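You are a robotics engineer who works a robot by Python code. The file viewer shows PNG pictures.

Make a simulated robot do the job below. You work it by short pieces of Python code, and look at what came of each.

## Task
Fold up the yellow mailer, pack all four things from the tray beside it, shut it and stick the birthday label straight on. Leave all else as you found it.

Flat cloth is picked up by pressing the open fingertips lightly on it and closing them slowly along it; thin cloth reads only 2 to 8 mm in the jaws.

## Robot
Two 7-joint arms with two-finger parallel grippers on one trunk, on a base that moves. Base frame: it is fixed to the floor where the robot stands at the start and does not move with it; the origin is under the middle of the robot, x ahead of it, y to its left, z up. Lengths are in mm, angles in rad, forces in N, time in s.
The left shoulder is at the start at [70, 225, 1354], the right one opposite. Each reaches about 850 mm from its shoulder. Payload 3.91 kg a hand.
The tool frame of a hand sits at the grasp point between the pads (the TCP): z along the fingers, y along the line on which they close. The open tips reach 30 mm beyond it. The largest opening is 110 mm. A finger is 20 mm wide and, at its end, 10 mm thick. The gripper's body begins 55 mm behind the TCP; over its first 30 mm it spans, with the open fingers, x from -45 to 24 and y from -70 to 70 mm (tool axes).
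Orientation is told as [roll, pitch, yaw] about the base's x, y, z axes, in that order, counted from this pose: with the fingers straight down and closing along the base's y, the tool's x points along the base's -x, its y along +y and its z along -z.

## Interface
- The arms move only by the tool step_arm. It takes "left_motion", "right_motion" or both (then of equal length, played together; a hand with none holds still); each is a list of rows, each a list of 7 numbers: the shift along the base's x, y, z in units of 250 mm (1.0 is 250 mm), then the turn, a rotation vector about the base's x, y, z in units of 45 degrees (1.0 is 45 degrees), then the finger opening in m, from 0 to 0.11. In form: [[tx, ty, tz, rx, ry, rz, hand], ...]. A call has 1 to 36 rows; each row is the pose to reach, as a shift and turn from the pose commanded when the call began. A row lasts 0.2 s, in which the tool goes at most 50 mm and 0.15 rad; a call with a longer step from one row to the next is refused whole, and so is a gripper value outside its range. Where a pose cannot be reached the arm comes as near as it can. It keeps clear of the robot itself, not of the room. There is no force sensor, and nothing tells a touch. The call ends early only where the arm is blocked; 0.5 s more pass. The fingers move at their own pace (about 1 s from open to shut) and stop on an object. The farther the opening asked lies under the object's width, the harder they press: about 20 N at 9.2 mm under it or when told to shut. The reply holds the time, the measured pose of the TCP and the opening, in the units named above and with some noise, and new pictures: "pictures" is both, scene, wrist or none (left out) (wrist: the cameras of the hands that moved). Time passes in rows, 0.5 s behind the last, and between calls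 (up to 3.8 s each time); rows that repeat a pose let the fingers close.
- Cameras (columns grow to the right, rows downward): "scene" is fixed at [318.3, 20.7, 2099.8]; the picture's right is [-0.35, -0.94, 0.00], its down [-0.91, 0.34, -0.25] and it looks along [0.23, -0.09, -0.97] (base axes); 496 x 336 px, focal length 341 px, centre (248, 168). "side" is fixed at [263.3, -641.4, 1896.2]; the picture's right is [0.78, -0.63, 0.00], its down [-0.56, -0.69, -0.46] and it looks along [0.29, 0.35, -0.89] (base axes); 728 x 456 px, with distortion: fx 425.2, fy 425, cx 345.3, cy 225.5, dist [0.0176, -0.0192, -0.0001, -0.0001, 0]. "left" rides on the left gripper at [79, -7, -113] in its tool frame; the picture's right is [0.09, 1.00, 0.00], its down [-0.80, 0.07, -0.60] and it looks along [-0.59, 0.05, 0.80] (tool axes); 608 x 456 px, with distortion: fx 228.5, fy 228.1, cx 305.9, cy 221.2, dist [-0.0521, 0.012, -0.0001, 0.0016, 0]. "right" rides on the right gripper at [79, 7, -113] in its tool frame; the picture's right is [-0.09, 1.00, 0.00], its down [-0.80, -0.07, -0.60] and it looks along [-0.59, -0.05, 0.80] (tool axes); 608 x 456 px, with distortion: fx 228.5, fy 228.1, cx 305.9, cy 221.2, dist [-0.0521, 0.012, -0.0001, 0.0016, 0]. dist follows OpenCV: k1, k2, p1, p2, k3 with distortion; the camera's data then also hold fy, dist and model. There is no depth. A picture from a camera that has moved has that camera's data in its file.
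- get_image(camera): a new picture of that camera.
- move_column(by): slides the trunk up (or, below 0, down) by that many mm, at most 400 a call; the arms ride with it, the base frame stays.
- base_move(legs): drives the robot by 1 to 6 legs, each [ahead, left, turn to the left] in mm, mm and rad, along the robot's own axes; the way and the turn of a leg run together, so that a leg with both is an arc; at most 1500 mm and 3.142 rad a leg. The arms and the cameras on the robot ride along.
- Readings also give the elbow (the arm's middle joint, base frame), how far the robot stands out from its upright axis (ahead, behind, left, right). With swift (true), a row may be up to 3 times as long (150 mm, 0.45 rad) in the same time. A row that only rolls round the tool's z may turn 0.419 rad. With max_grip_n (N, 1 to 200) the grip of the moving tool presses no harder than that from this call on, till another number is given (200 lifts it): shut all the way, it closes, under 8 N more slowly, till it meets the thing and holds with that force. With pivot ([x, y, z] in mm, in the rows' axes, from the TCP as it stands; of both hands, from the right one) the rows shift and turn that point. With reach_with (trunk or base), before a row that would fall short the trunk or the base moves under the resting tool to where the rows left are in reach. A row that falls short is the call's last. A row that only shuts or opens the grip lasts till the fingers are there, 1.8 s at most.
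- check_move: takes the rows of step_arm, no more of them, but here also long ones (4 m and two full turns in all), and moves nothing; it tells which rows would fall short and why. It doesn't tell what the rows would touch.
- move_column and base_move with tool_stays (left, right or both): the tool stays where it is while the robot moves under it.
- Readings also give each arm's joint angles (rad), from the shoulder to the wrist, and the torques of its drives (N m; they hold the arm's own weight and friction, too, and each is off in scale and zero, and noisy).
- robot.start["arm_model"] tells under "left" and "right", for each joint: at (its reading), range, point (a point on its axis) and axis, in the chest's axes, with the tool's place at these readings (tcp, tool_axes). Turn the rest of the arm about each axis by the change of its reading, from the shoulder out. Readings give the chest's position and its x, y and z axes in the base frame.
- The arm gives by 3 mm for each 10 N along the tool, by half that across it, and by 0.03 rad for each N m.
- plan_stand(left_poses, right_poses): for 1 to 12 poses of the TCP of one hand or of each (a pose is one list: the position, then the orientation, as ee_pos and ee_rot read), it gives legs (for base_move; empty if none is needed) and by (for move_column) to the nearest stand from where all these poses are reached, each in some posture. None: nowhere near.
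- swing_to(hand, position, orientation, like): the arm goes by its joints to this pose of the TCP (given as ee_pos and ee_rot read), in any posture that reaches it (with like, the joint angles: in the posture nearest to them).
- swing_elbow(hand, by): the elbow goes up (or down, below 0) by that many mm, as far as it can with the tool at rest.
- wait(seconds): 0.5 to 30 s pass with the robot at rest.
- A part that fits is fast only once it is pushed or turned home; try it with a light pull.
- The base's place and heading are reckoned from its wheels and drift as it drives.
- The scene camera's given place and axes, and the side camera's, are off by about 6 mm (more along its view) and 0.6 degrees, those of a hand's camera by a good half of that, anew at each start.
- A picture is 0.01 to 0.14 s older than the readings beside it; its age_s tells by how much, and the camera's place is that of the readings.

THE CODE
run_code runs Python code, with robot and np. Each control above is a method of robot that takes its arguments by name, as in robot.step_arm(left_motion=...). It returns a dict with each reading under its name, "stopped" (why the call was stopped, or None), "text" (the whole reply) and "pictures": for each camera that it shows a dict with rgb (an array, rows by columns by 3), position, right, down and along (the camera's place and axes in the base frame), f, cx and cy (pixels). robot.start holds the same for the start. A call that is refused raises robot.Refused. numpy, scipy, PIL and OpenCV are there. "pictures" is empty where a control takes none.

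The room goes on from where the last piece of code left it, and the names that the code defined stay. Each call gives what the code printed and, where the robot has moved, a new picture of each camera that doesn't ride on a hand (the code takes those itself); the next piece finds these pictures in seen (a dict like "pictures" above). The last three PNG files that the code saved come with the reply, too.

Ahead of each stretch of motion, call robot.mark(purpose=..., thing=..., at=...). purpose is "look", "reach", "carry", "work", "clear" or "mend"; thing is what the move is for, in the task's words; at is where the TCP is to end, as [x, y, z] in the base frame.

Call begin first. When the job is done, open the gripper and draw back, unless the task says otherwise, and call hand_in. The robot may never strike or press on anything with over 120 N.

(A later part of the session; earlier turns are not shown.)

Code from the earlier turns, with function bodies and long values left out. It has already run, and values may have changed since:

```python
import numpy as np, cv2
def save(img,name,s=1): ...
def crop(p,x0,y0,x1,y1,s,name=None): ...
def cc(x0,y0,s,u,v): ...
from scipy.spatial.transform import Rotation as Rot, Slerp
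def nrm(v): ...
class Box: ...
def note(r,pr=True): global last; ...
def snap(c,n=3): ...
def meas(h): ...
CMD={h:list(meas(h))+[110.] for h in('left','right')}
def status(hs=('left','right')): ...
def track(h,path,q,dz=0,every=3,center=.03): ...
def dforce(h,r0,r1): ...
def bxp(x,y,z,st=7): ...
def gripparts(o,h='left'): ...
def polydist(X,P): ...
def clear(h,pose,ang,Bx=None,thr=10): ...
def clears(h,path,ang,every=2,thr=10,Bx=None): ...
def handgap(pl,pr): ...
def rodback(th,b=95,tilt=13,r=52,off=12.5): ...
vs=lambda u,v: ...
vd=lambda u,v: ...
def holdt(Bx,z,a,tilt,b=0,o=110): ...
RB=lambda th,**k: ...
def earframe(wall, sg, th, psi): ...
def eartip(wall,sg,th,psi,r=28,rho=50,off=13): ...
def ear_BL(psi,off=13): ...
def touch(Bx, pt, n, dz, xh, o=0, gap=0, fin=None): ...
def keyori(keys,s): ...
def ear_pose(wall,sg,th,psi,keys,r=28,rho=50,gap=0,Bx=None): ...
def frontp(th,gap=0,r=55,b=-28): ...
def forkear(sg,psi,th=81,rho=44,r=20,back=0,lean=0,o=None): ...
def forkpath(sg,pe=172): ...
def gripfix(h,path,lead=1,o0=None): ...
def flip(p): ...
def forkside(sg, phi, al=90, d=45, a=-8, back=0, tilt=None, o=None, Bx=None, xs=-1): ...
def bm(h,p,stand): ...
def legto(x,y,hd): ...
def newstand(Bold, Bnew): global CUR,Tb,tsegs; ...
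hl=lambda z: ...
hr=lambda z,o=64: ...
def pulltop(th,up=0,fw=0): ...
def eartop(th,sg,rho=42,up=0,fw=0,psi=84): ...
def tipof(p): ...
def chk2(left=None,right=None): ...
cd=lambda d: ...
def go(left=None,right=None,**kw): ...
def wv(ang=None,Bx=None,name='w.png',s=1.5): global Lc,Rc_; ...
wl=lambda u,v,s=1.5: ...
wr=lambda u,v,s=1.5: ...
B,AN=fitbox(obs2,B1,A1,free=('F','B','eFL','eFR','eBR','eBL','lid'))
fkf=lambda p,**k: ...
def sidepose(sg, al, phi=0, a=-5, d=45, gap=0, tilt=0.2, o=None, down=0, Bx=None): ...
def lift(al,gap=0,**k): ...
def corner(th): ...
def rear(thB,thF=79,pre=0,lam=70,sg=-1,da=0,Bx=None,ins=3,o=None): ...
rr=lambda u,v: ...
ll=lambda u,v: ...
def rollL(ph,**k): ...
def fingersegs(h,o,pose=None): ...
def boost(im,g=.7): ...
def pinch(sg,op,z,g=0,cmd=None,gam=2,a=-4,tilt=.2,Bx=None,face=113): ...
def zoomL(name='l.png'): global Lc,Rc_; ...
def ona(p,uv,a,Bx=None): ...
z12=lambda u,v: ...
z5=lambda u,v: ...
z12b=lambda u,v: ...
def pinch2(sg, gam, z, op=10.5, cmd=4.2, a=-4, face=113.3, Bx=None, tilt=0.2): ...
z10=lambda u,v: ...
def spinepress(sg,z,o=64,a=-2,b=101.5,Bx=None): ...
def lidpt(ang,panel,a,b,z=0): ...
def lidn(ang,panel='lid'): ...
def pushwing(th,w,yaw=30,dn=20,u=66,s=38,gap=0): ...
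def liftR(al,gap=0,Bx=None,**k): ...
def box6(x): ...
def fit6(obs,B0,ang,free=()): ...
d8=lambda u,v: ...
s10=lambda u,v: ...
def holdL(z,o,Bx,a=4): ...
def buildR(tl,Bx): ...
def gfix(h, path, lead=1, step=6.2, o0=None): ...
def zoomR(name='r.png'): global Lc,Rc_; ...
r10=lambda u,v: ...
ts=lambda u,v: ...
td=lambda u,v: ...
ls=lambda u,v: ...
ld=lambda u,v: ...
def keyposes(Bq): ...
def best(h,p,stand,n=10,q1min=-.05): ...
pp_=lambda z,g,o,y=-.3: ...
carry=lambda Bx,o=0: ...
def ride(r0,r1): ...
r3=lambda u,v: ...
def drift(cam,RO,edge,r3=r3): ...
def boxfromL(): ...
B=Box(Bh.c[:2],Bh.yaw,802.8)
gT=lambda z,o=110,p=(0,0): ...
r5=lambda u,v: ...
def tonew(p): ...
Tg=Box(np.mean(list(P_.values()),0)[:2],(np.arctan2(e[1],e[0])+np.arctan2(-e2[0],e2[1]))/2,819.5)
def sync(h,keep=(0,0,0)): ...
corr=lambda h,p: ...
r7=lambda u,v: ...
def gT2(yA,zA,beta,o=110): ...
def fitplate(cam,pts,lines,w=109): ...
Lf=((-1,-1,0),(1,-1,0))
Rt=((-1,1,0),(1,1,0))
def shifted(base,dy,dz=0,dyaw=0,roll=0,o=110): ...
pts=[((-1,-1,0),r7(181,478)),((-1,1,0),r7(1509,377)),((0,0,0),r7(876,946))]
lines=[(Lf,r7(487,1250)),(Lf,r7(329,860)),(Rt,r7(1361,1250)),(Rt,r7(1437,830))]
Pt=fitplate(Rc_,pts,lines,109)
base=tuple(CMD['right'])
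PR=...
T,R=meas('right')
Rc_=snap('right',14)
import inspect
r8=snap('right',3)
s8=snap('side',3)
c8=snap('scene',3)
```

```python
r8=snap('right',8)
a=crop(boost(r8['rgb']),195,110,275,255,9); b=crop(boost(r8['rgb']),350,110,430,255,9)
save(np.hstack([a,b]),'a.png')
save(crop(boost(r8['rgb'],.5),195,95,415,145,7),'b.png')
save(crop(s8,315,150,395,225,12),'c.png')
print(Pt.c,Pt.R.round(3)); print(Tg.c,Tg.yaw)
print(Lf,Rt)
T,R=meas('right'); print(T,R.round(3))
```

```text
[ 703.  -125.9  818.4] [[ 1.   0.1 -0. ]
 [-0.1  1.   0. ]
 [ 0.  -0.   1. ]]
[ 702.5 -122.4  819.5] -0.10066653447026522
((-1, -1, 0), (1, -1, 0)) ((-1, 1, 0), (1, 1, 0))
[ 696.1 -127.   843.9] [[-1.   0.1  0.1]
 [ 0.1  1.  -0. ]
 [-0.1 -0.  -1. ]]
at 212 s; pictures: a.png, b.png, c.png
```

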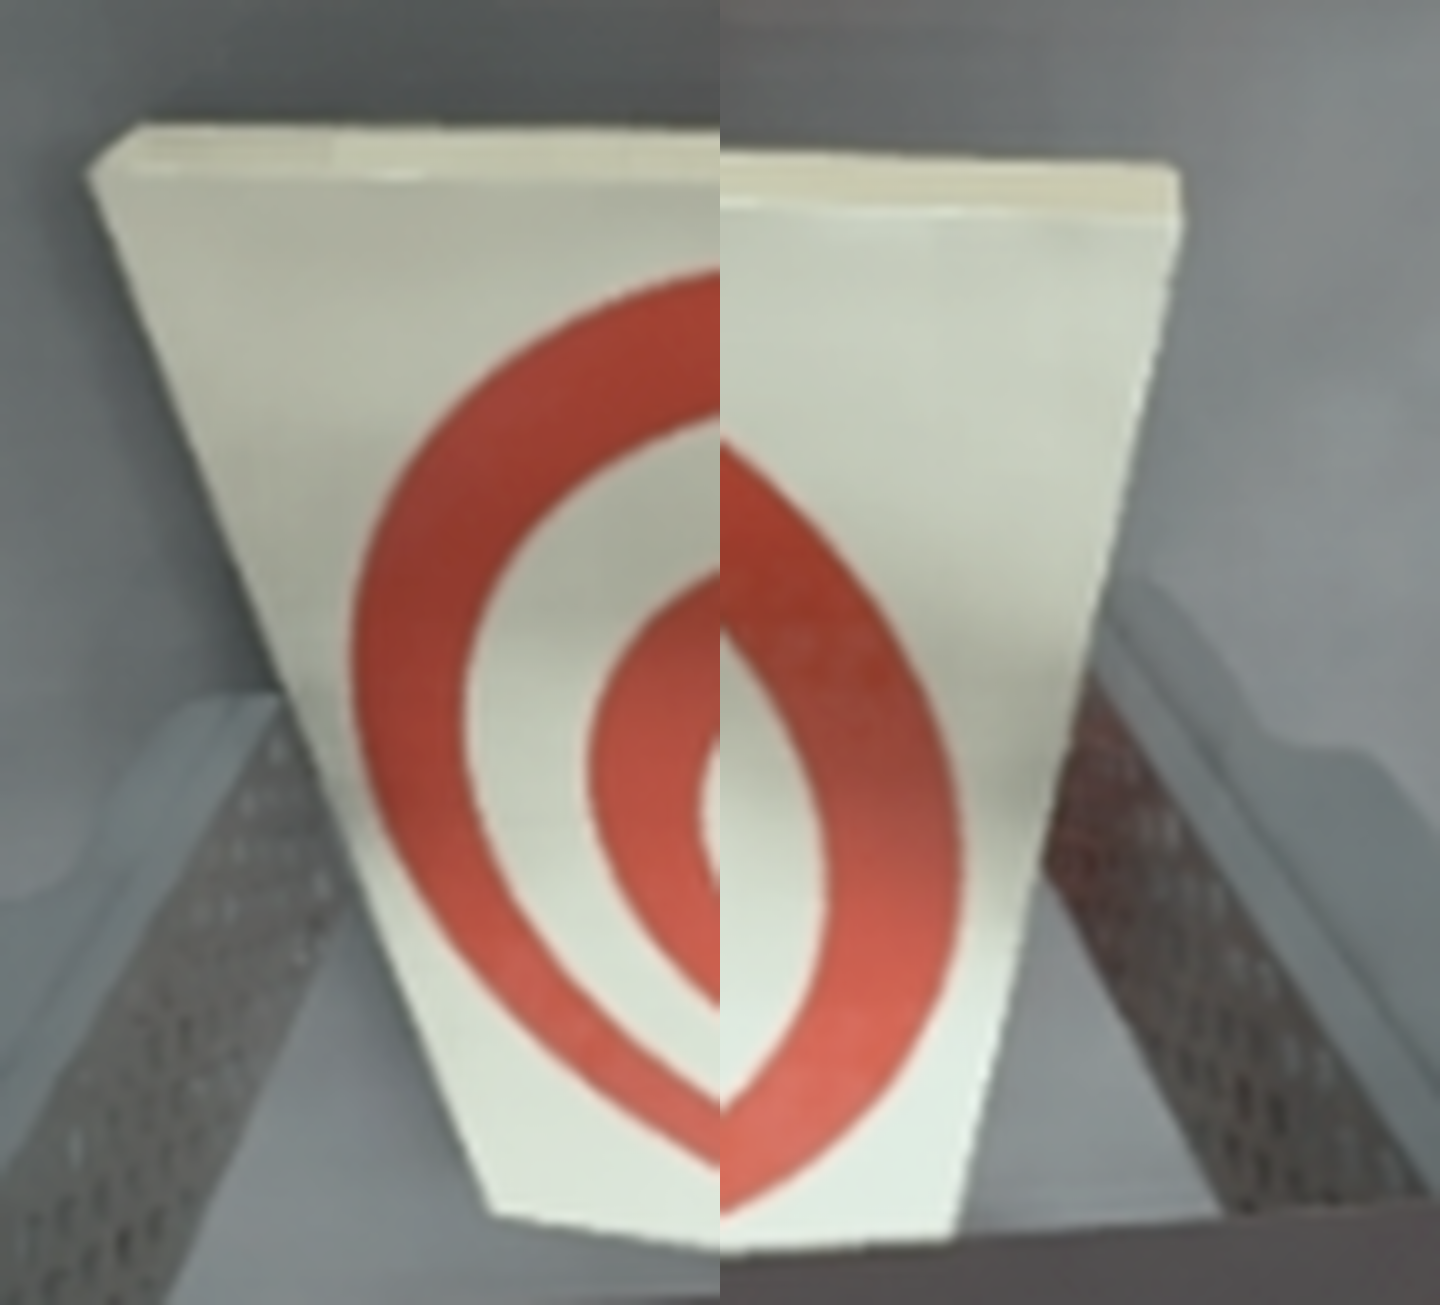

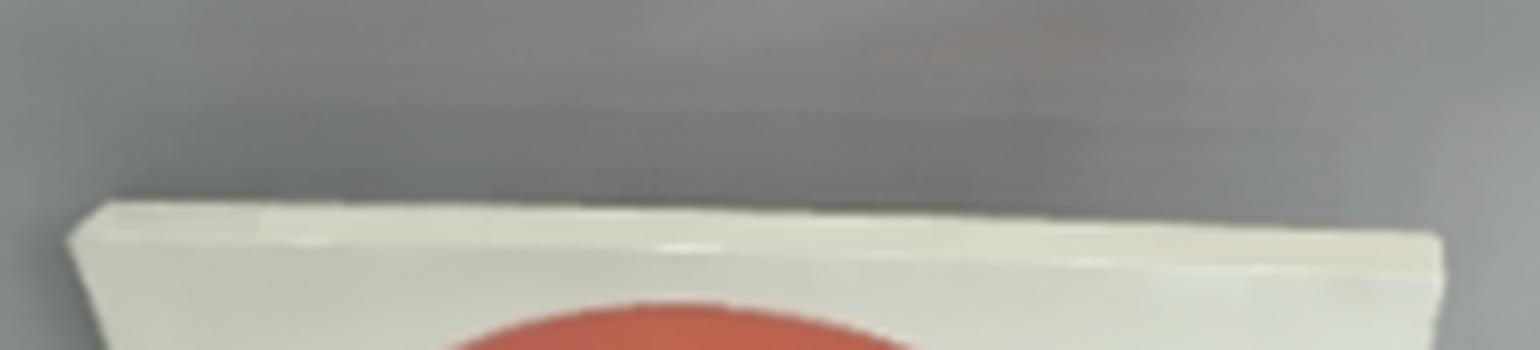

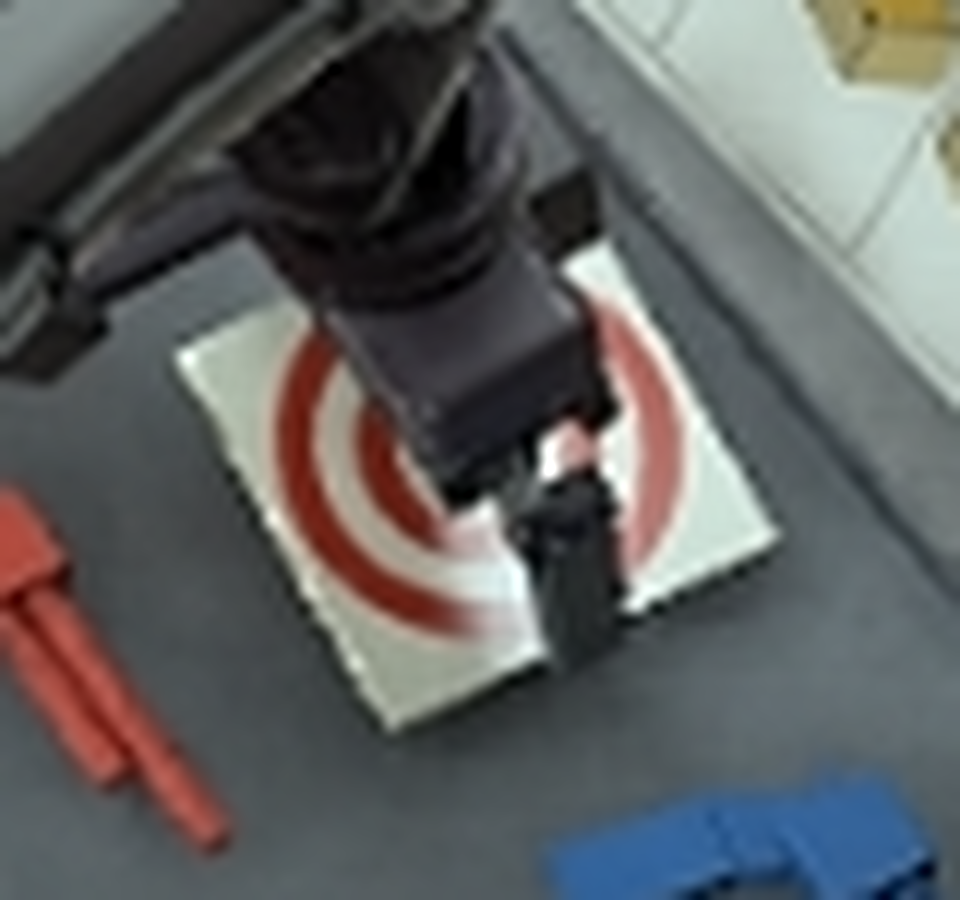

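```python
np.set_printoptions(precision=2,suppress=True)
pts=[((-1,-1,0),cc(195,110,9,88,175)),((-1,1,0),cc(350,110,9,464,220)),((1,-1,0),cc(195,110,9,492,1213)),((-1,-1,-8),cc(195,110,9,140,125)),((-1,1,-8),cc(350,110,9,458,168))]
lines=[(Rt,cc(350,110,9,234,1235)),(Rt,cc(350,110,9,324,850)),(Lf,cc(195,110,9,282,700)),(Lf,cc(195,110,9,360,895))]
T,R=meas('right')
for w in(106,108,109,110,112):
    Pq=fitplate(r8,pts,lines,w)
    def tl(X): return R.T@(X-T)
    # edges in tool frame at tool x=-10,0,10
    out=[]
    for sy,zz in((-1,0),(-1,-8),(1,0),(1,-8)):
        p0=tl(Pq.w(np.array([-w/2,sy*w/2,zz]))); p1=tl(Pq.w(np.array([w/2,sy*w/2,zz])))
        out.append([ (p0+(p1-p0)*(x-p0[0])/(p1[0]-p0[0]))[1:].round(1).tolist() for x in(10,-10)])
    print('   ',out)
```

```text
106 [-2.4 -7.9  9.4] yaw,roll,pitch [-3.4 13.6  0.8] 0.75
    [[[-53.9, 26.4], [-54.2, 29.8]], [[-52.0, 34.3], [-52.3, 37.6]], [[49.1, 0.7], [48.8, 4.0]], [[51.0, 8.6], [50.7, 11.9]]]
108 [-0.5 -8.4  7.2] yaw,roll,pitch [-3.4 13.6  0.8] 0.69
    [[[-55.1, 28.9], [-55.3, 32.2]], [[-53.2, 36.8], [-53.4, 40.1]], [[49.9, 2.7], [49.6, 6.0]], [[51.8, 10.5], [51.5, 13.9]]]
109 [ 0.4 -8.6  6.1] yaw,roll,pitch [-3.4 13.6  0.8] 0.67
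    [[[-55.6, 30.2], [-55.9, 33.5]], [[-53.7, 38.0], [-54.0, 41.3]], [[50.3, 3.7], [50.0, 7.0]], [[52.2, 11.5], [51.9, 14.8]]]
110 [ 1.3 -8.8  5. ] yaw,roll,pitch [-3.4 13.6  0.7] 0.65
    [[[-56.2, 31.4], [-56.5, 34.7]], [[-54.3, 39.3], [-54.6, 42.6]], [[50.7, 4.6], [50.4, 7.9]], [[52.6, 12.5], [52.3, 15.8]]]
112 [ 3.2 -9.3  2.7] yaw,roll,pitch [-3.4 13.6  0.7] 0.61
    [[[-57.3, 33.9], [-57.6, 37.2]], [[-55.4, 41.7], [-55.7, 45.0]], [[51.5, 6.6], [51.2, 9.9]], [[53.4, 14.5], [53.1, 17.8]]]
at 212 s; pictures: none, as the robot has not moved
```

```python
T0,R0,_=CMD['right']; T,R=meas('right')
dy=-R[:,1]*3.0+np.array([0,0,-.8])
p1=(T0+dy*.5,R0,110); p2=(T0+dy,R0,110)
robot.mark(purpose='reach',thing='target board',at=[float(x) for x in T+dy])
go(right=[p1,p2])
r9=snap('right',4)
a=crop(boost(r9['rgb']),195,100,275,255,6); b=crop(boost(r9['rgb']),340,100,430,255,6)
save(np.hstack([a,b]),'a.png'); save(boost(r9['rgb']),'b.png',2)
T1,R1=meas('right'); print(R.T@(T1-T))
```

```text
t 212.3 chest z 1302.2
right tip(B) [  87.28 -317.82   11.86] err [ 2.91 -6.61 -0.49] rot err 0.004 open 110.1 q [1.25, 0.773, -1.716, 1.25, -1.018, -0.185, 2.121] tau [16.92, 2.94, 6.95, 1.59, 0.4, -0.05, 0.07] elbow [-194.2  -416.61  424.9 ]
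[-0.8  -3.12 -0.24]
at 212 s; pictures: scene, side, a.png, b.png
```

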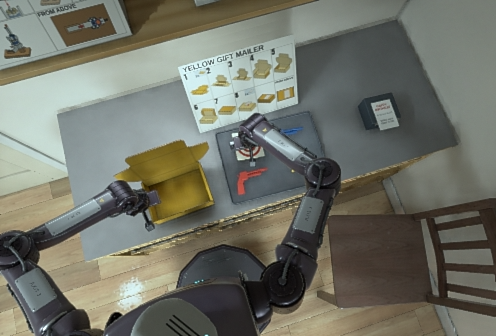

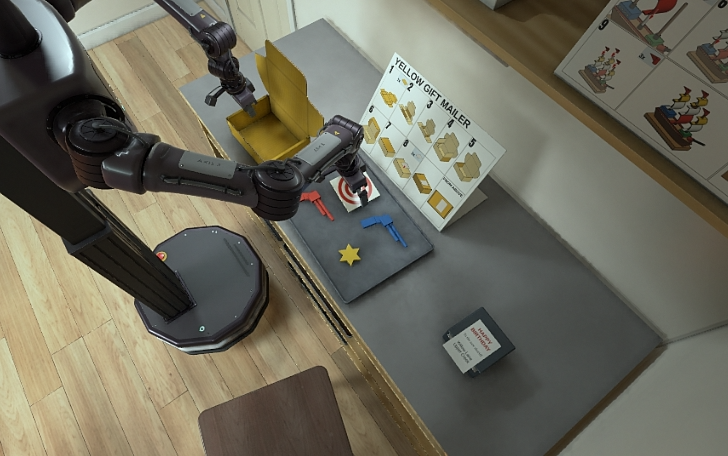

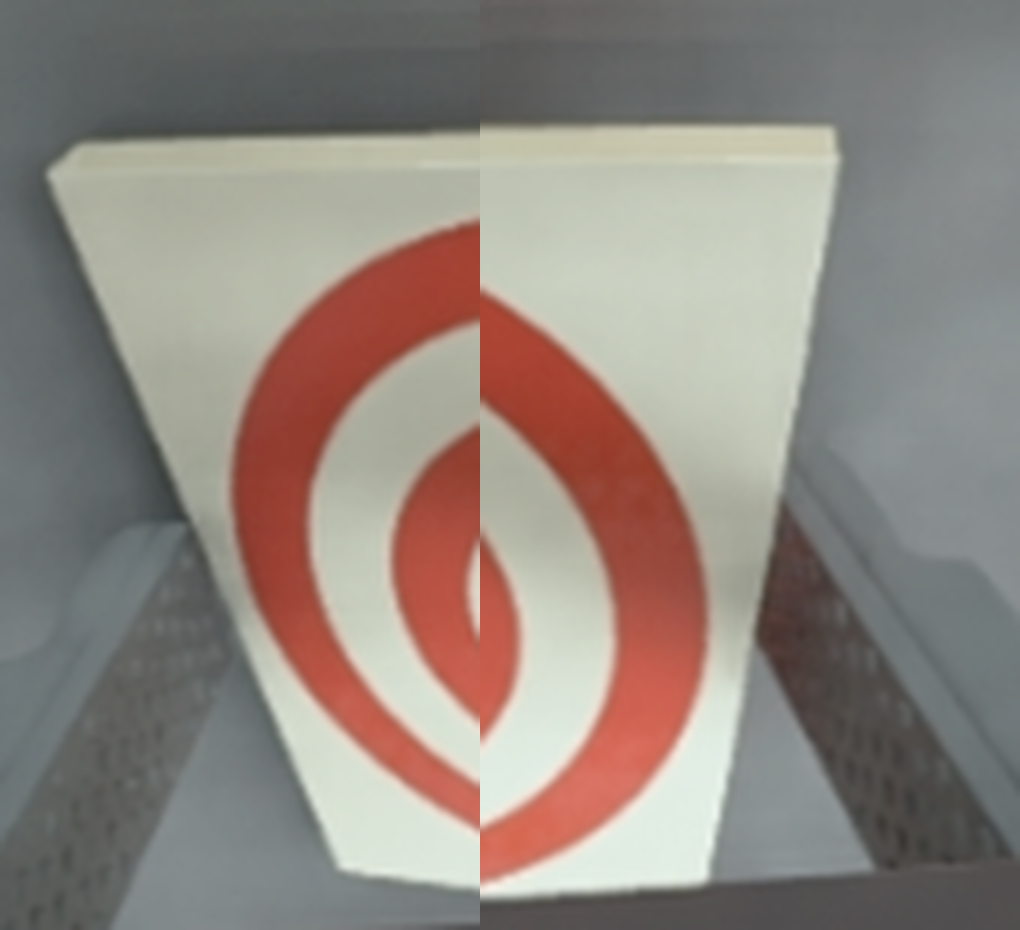

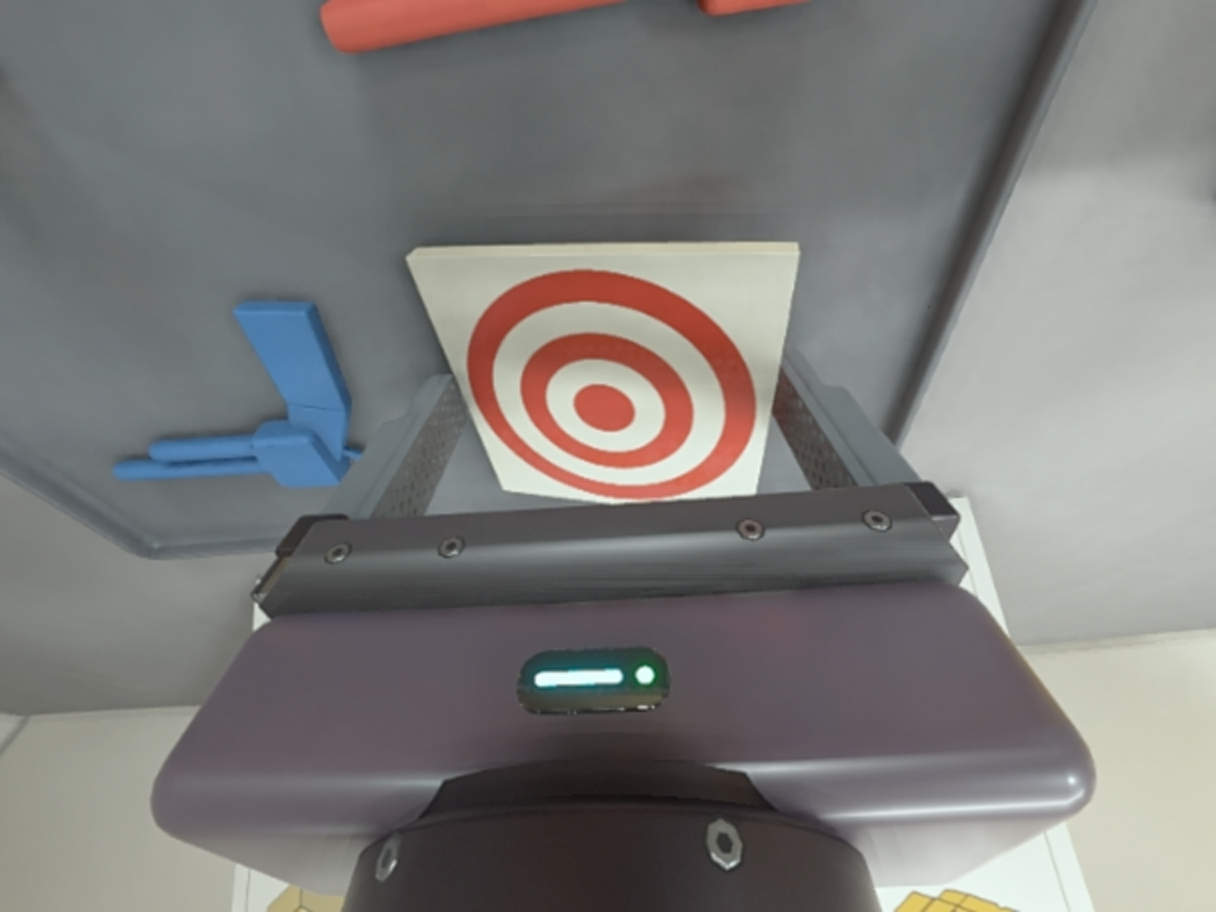

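```python
T0,R0,_=CMD['right']; T,R=meas('right'); r_b=last
for sy in(-1,1): print([ (T+R@np.array([x,sy*55,30])).round(1) for x in(10,-10)])
d=-R[:,1]*1.0+np.array([0,0,-7.])
robot.mark(purpose='reach',thing='target board',at=[float(x) for x in T+d])
go(right=[(T0+d*k,R0,110) for k in(.4,.75,1)])
r9=snap('right',4)
a=crop(boost(r9['rgb']),195,100,275,255,6); b=crop(boost(r9['rgb']),340,100,430,255,6)
save(np.hstack([a,b]),'a.png'); save(boost(r9['rgb']),'b.png',2)
T1,R1=meas('right'); print(R.T@(T1-T),dforce('right',r_b,last))
```

```text
[array([ 683. , -184. ,  813.4]), array([ 702.6, -186.8,  816.4])]
[array([699. , -75.1, 813. ]), array([718.5, -78. , 816. ])]
t 213.4 chest z 1302.4
right tip(B) [  87.82 -317.84    9.  ] err [ 3.6  -5.2   3.63] rot err 0.019 open 110.0 q [1.244, 0.759, -1.719, 1.234, -1.018, -0.197, 2.121] tau [13.42, 1.46, 4.4, 1.05, 0.33, 0.23, 0.19] elbow [-199.01 -417.37  423.4 ]
[-0.03  0.51  2.91] [ 0.76  0.63 -9.17]
at 213 s; pictures: scene, side, a.png, b.png
```

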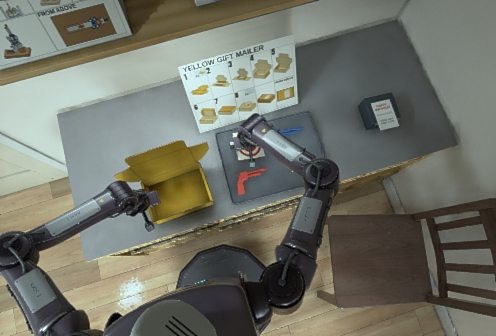

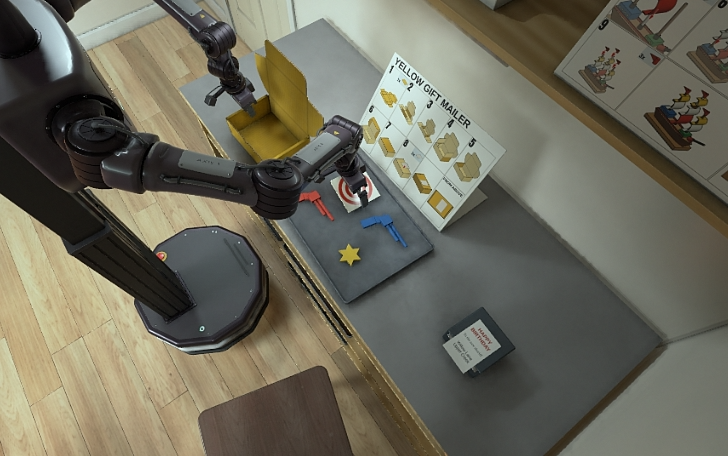

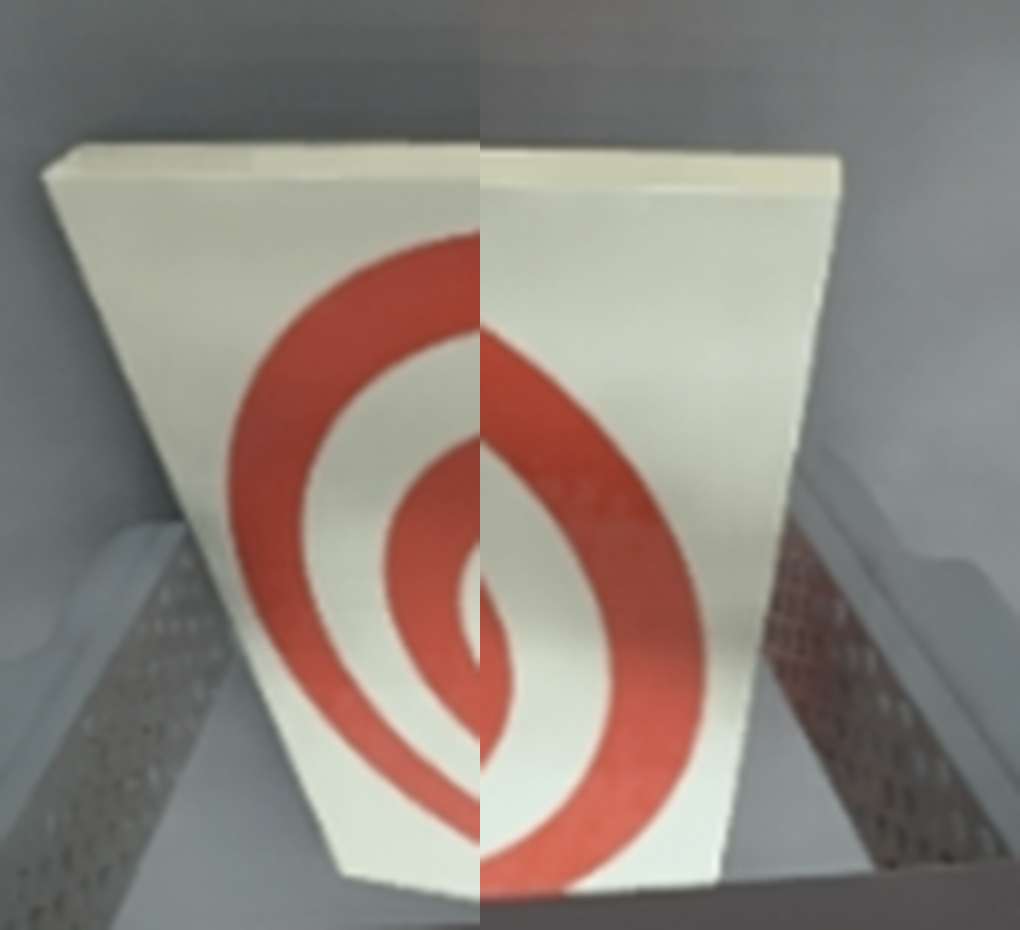

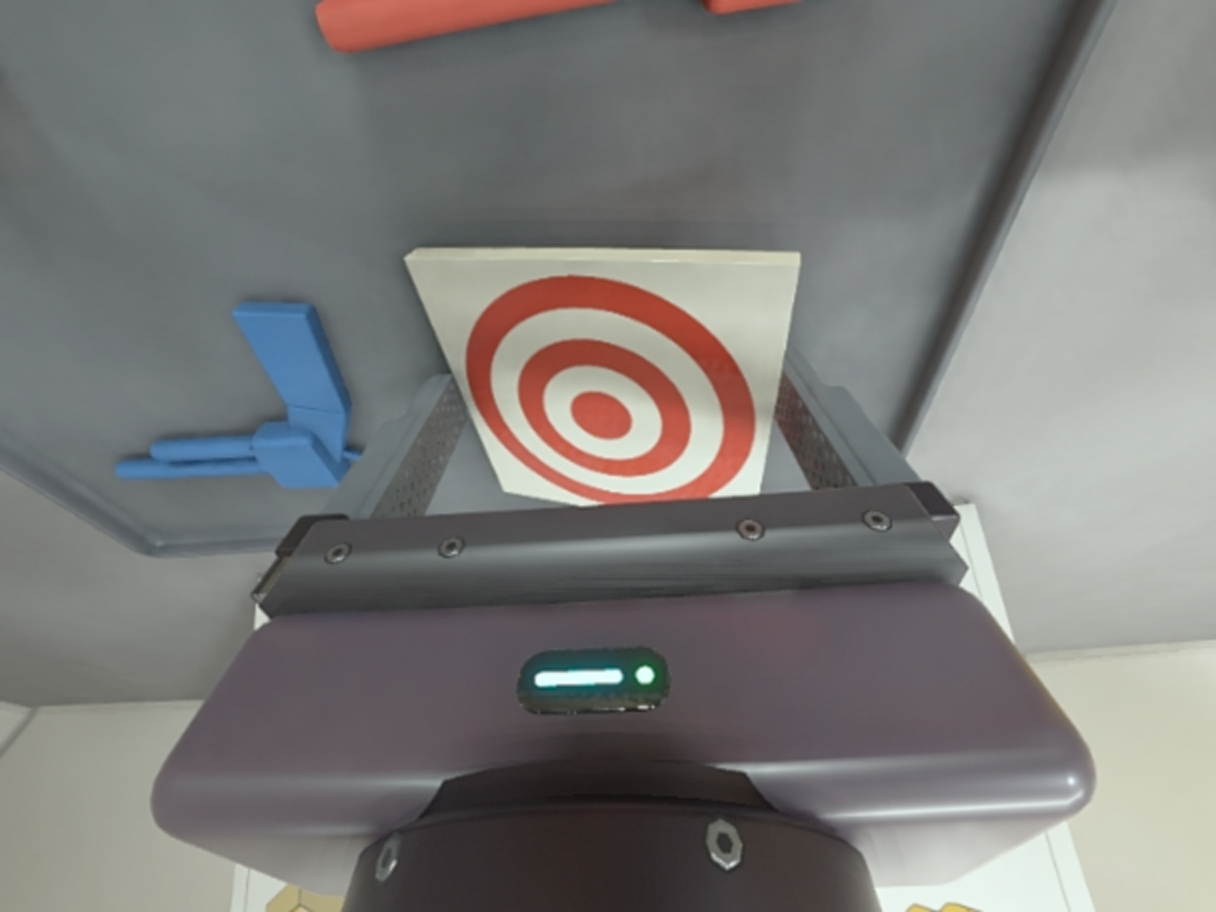

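```python
r9=snap('right',8)
a=crop(boost(r9['rgb']),195,110,275,255,9); b=crop(boost(r9['rgb']),350,110,430,255,9)
save(np.hstack([a,b]),'a.png')
save(crop(boost(r9['rgb']),208,172,248,222,24),'b.png')
s9=snap('side',8); save(crop(s9,335,175,385,225,20),'c.png')
```

```text
at 213 s; pictures: a.png, b.png, c.png
```

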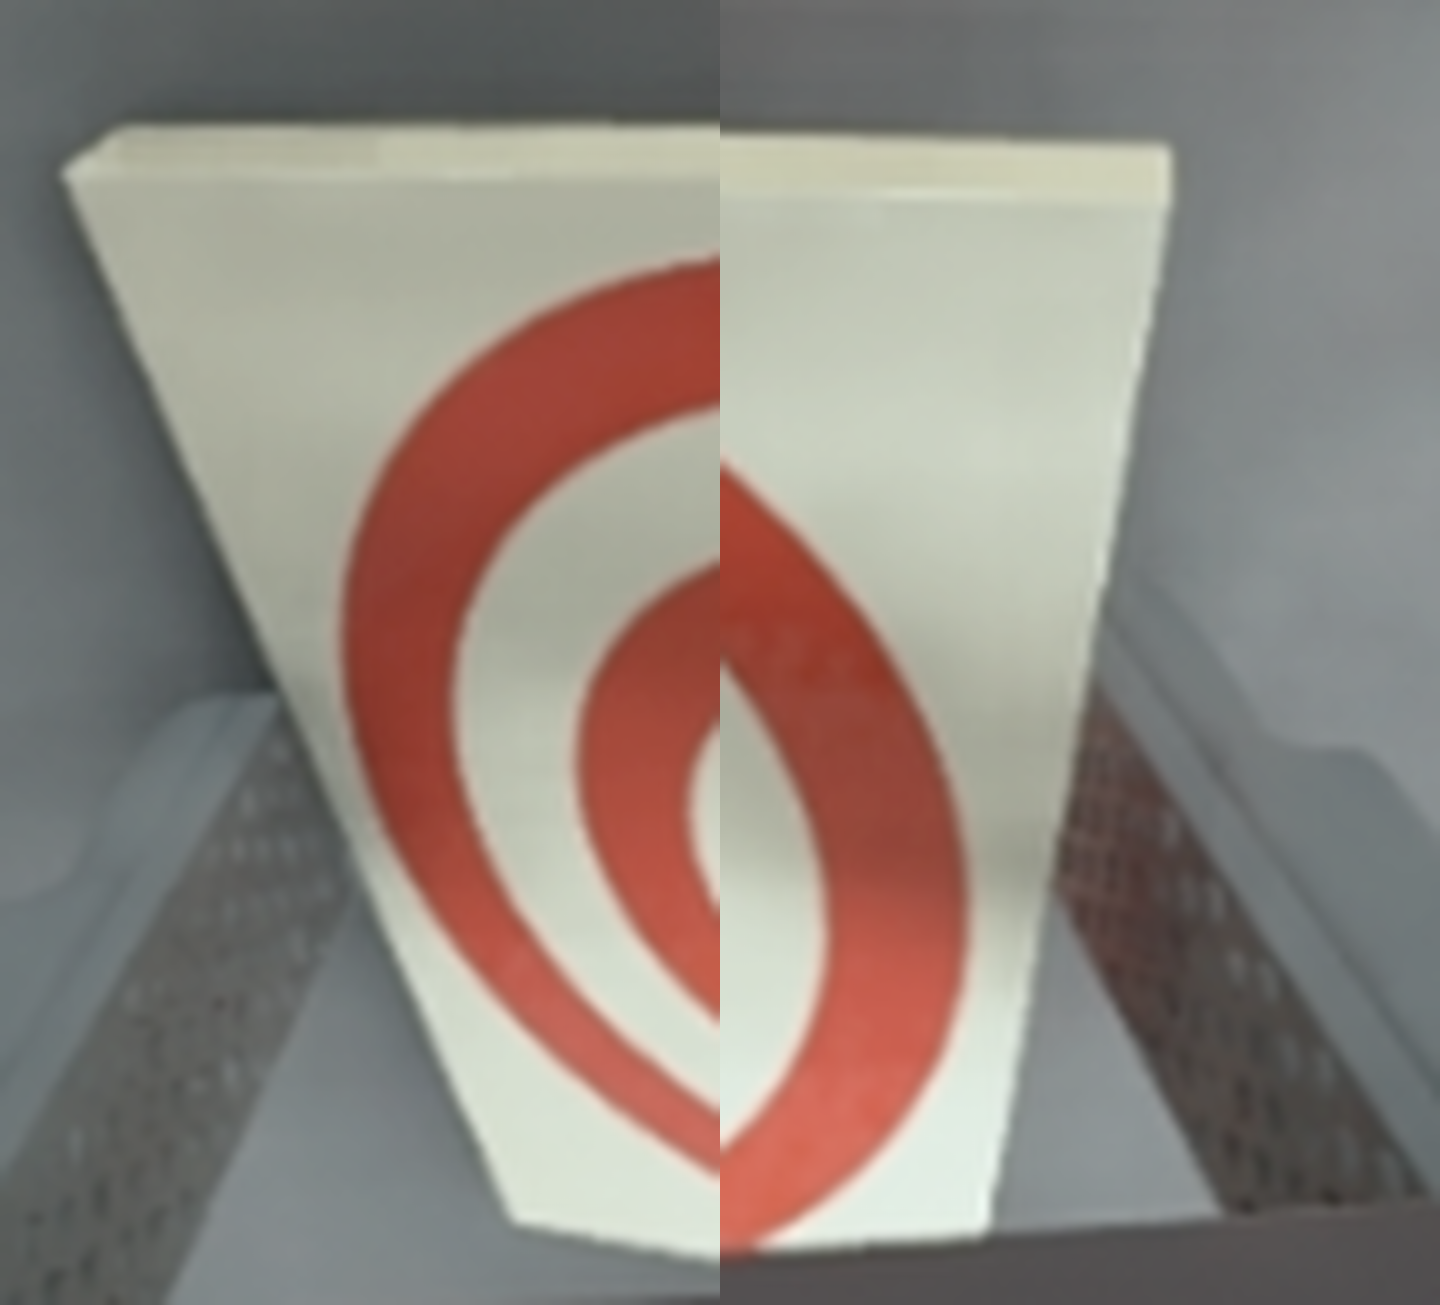

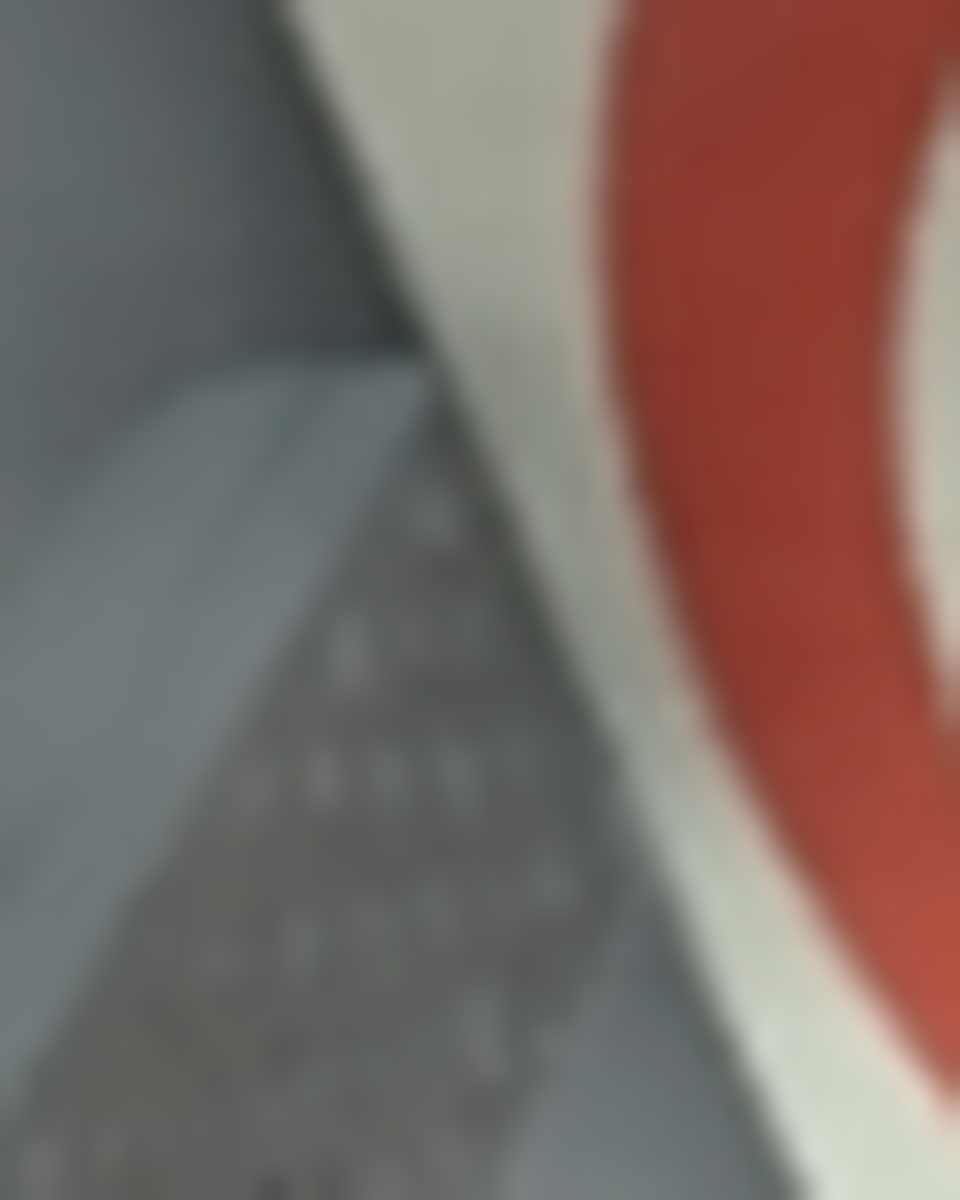

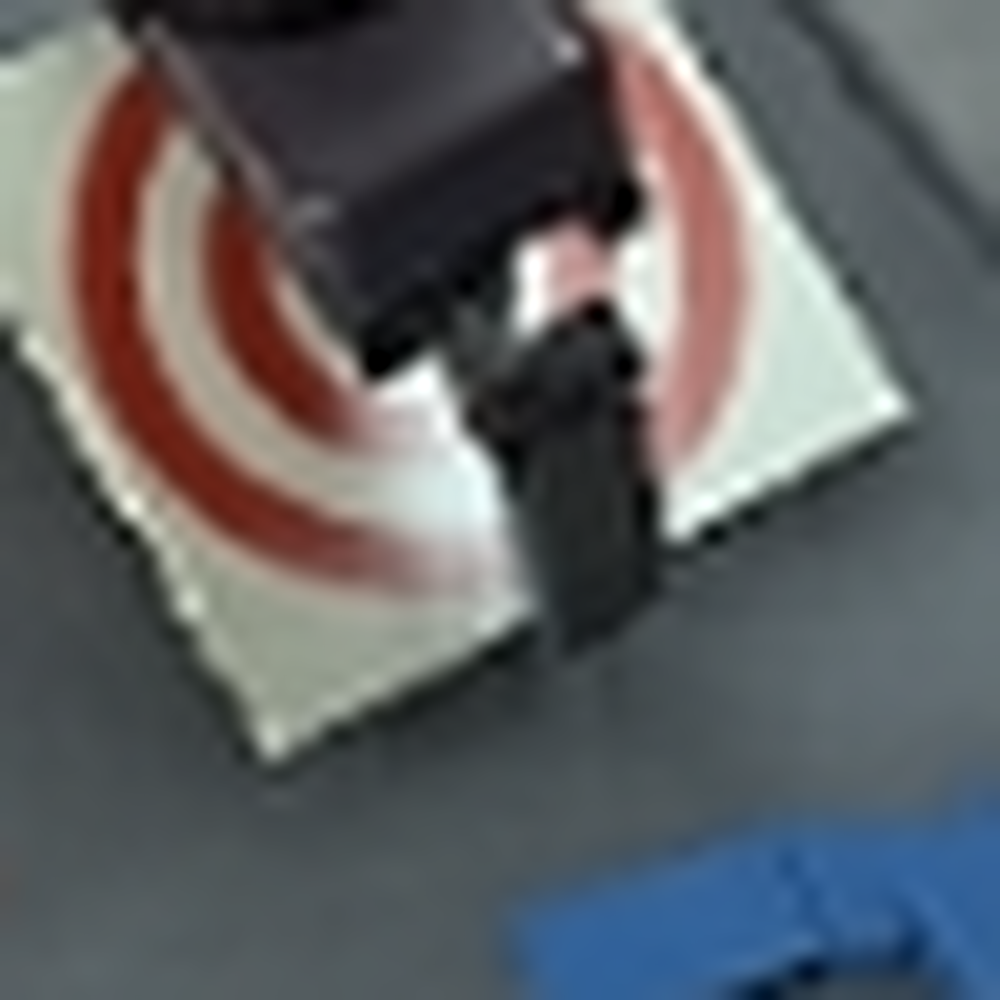

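```python
pts=[((-1,-1,0),cc(195,110,9,64,176)),((-1,1,0),cc(350,110,9,452,205)),((1,-1,0),cc(195,110,9,511,1220)),((-1,-1,-8),cc(195,110,9,118,127)),((-1,1,-8),cc(350,110,9,452,147))]
lines=[(Rt,cc(350,110,9,269,1235)),(Rt,cc(350,110,9,334,870)),(Lf,cc(195,110,9,282,690)),(Lf,cc(195,110,9,365,880))]
T,R=meas('right')
def edges_tool(Pq,w,T,R):
    out=[]
    for sy,zz in((-1,0),(-1,-8),(1,0),(1,-8)):
        p0=R.T@(Pq.w(np.array([-w/2,sy*w/2,zz]))-T); p1=R.T@(Pq.w(np.array([w/2,sy*w/2,zz]))-T)
        out.append([ (p0+(p1-p0)*(x-p0[0])/(p1[0]-p0[0]))[1:].round(1).tolist() for x in(10,-10)])
    return out
for w in(108,109,110):
    Pq=fitplate(r9,pts,lines,w); print('   ',edges_tool(Pq,w,T,R))
T0,R0,_=CMD['right']
def about(T0,R0,c,rv,d=(0,0,0),o=110):
    Q=Rot.from_rotvec(rv).as_matrix(); return (c+Q@(T0-c)+np.array(d),Q@R0,o)
c1=T0+R0@np.array([10,-55,30.])
yh=nrm(R0[:,1]*[1,1,0])
P=[]
for k in(.3,.6,.85,1):
    p=about(T0,R0,c1,np.array([0,0,np.radians(1.5)*min(1,k*2)]))
    p=about(p[0],p[1],c1,yh*np.radians(15)*k,-yh*2.5*k+np.array([0,0,1.0*k])); P.append(p)
p=P[-1]; print(p[1][:,2],[ (p[0]+np.array([2.9,-6.6,-.5])+p[1]@np.array([x,sy*55,30])).round(1) for sy in(-1,1) for x in(10,-10)])
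print([(T0+np.array([2.9,-6.6,-.5])+R0@np.array([x,sy*55,30])).round(1) for sy in(-1,1) for x in(10,-10)])
print(chk2(right=P)); track('right',P,last['right_joint angles'],every=1)
```

```text
108 [ -1.9 -11.6   8.5] yaw,roll,pitch [-1.4 16.6  0.2] 1.01
    [[[-55.1, 28.7], [-54.6, 31.8]], [[-52.6, 36.4], [-52.1, 39.5]], [[47.7, -4.5], [48.2, -1.3]], [[50.2, 3.2], [50.7, 6.4]]]
109 [ -1.  -11.8   7.4] yaw,roll,pitch [-1.4 16.7  0.2] 0.97
    [[[-55.7, 29.9], [-55.2, 33.0]], [[-53.2, 37.6], [-52.7, 40.8]], [[48.1, -3.6], [48.6, -0.4]], [[50.6, 4.2], [51.1, 7.3]]]
110 [ -0.1 -12.1   6.4] yaw,roll,pitch [-1.4 16.7  0.2] 0.92
    [[[-56.3, 31.1], [-55.8, 34.3]], [[-53.8, 38.9], [-53.3, 42.0]], [[48.5, -2.6], [49.0, 0.5]], [[50.9, 5.1], [51.4, 8.2]]]
[-0.11  0.02 -0.99] [array([ 682.5, -187.4,  807.2]), array([ 702.2, -189.7,  804.9]), array([695.5, -78.1, 807.9]), array([715.3, -80.5, 805.7])]
[array([ 682.8, -184.9,  806.2]), array([ 702.4, -187.7,  809.1]), array([698.6, -76. , 806.2]), array([718.2, -78.9, 809.1])]
every row is in reach
right 0 [1.2, 0.7, -1.64, 1.1, -1.11, -0.14, 2.03] err 0.0 marg 0.36 elbow [-183.87 -399.39  411.62] w5 [  66.5  -320.26  298.8 ] w6 [  68.22 -310.7   224.41]
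right 1 [1.19, 0.62, -1.59, 0.96, -1.2, -0.1, 1.96] err 0.0 marg 0.27 elbow [-171.32 -381.16  405.79] w5 [  87.13 -321.89  299.19] w6 [  84.61 -314.25  224.6 ]
right 2 [1.19, 0.54, -1.57, 0.8, -1.27, -0.06, 1.89] err 0.0 marg 0.19 elbow [-158.53 -360.52  402.09] w5 [ 105.02 -322.73  298.23] w6 [  98.72 -317.07  223.69]
right 3 [1.2, 0.48, -1.56, 0.68, -1.31, -0.04, 1.83] err 0.0 marg 0.15 elbow [-149.96 -344.38  399.83] w5 [ 115.87 -323.29  297.06] w6 [ 107.14 -318.75  222.69]
at 213 s; pictures: scene, side
```

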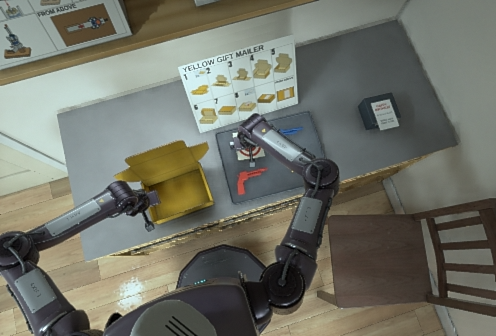

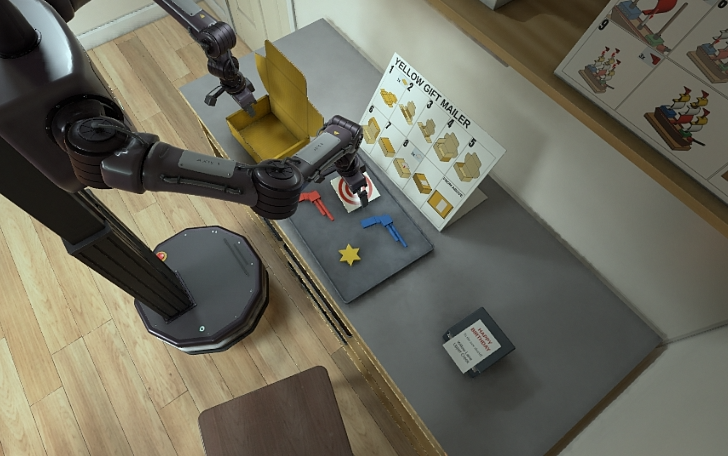

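```python
P=[]
for yw,pt,pull,up in((-3,3,.5,0),(-4,8,1,.3),(-3.5,12.5,1.7,.8),(-1,15,2.5,1.2),(1,15,3,1.2)):
    p=about(T0,R0,c1,np.array([0,0,np.radians(yw)])); ya=nrm(p[1][:,1]*[1,1,0])
    p=about(p[0],p[1],c1,ya*np.radians(pt),-yh*pull+np.array([0,0,up])); P.append(p)
print(chk2(right=P))
robot.mark(purpose='reach',thing='target board',at=[float(x) for x in P[-1][0]+[2.9,-6.6,-.5]])
go(right=P)
r9=snap('right',4)
save(boost(r9['rgb']),'b.png',2)
T1,R1=meas('right'); print(dforce('right',r_b,last),[(T1+R1@np.array([x,sy*55,30])).round(1) for sy in(-1,1) for x in(10,-10)])
```

```text
every row is in reach
t 214.9 chest z 1305.5
right tip(B) [  87.33 -321.14    2.93] err [ 4.43 -6.33 -1.  ] rot err 0.005 open 110.1 q [1.274, 0.473, -1.794, 0.719, -1.237, 0.124, 1.936] tau [18.26, 1.26, 4.11, 0.79, -0.27, 0.07, 0.04] elbow [-147.63 -342.63  418.  ]
[-2.35 -0.64  1.47] [array([ 683.9, -187.5,  807. ]), array([ 703.6, -190.1,  804.7]), array([698.1, -78.5, 806.7]), array([717.9, -81.1, 804.5])]
at 215 s; pictures: scene, side, b.png
```

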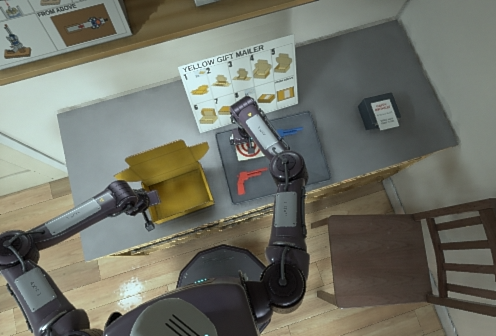

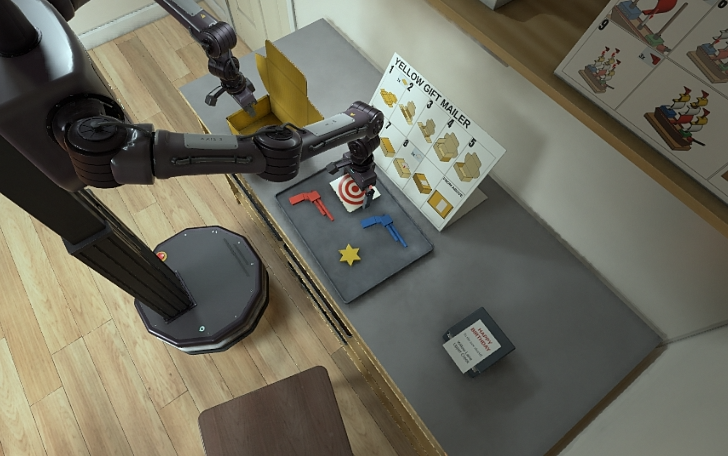

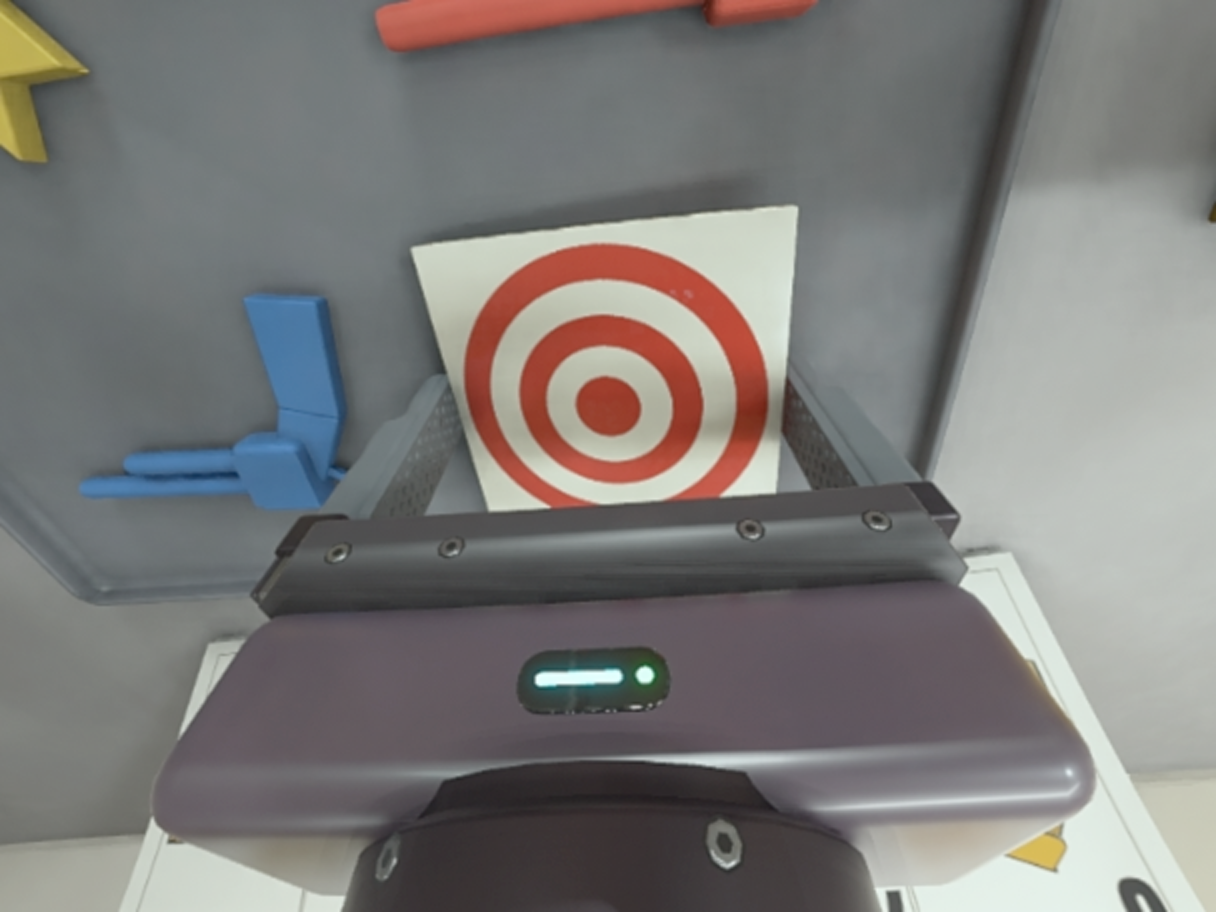

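```python
r9=snap('right',8)
a=crop(boost(r9['rgb']),195,95,275,260,8); b=crop(boost(r9['rgb']),350,95,430,260,8)
save(np.hstack([a,b]),'a.png')
print(AN); print(B.c,B.yaw)
l9=snap('left',4); save(boost(l9['rgb']),'b.png',2)
```

```text
{'B': np.float64(83.97603578401956), 'eBL': 90, 'F': np.float64(89.18859421883033), 'eFL': 90, 'eFR': 90, 'eBR': 90, 'lid': np.float64(-1.077331113075501), 'wR': np.float64(-6.729118474489332), 'oL': 90, 'iL': 180, 'sL': 90, 'oR': 90, 'iR': 180, 'sR': 90}
[610.64 186.04 802.8 ] 0.00900000000000005
at 215 s; pictures: a.png, b.png
```

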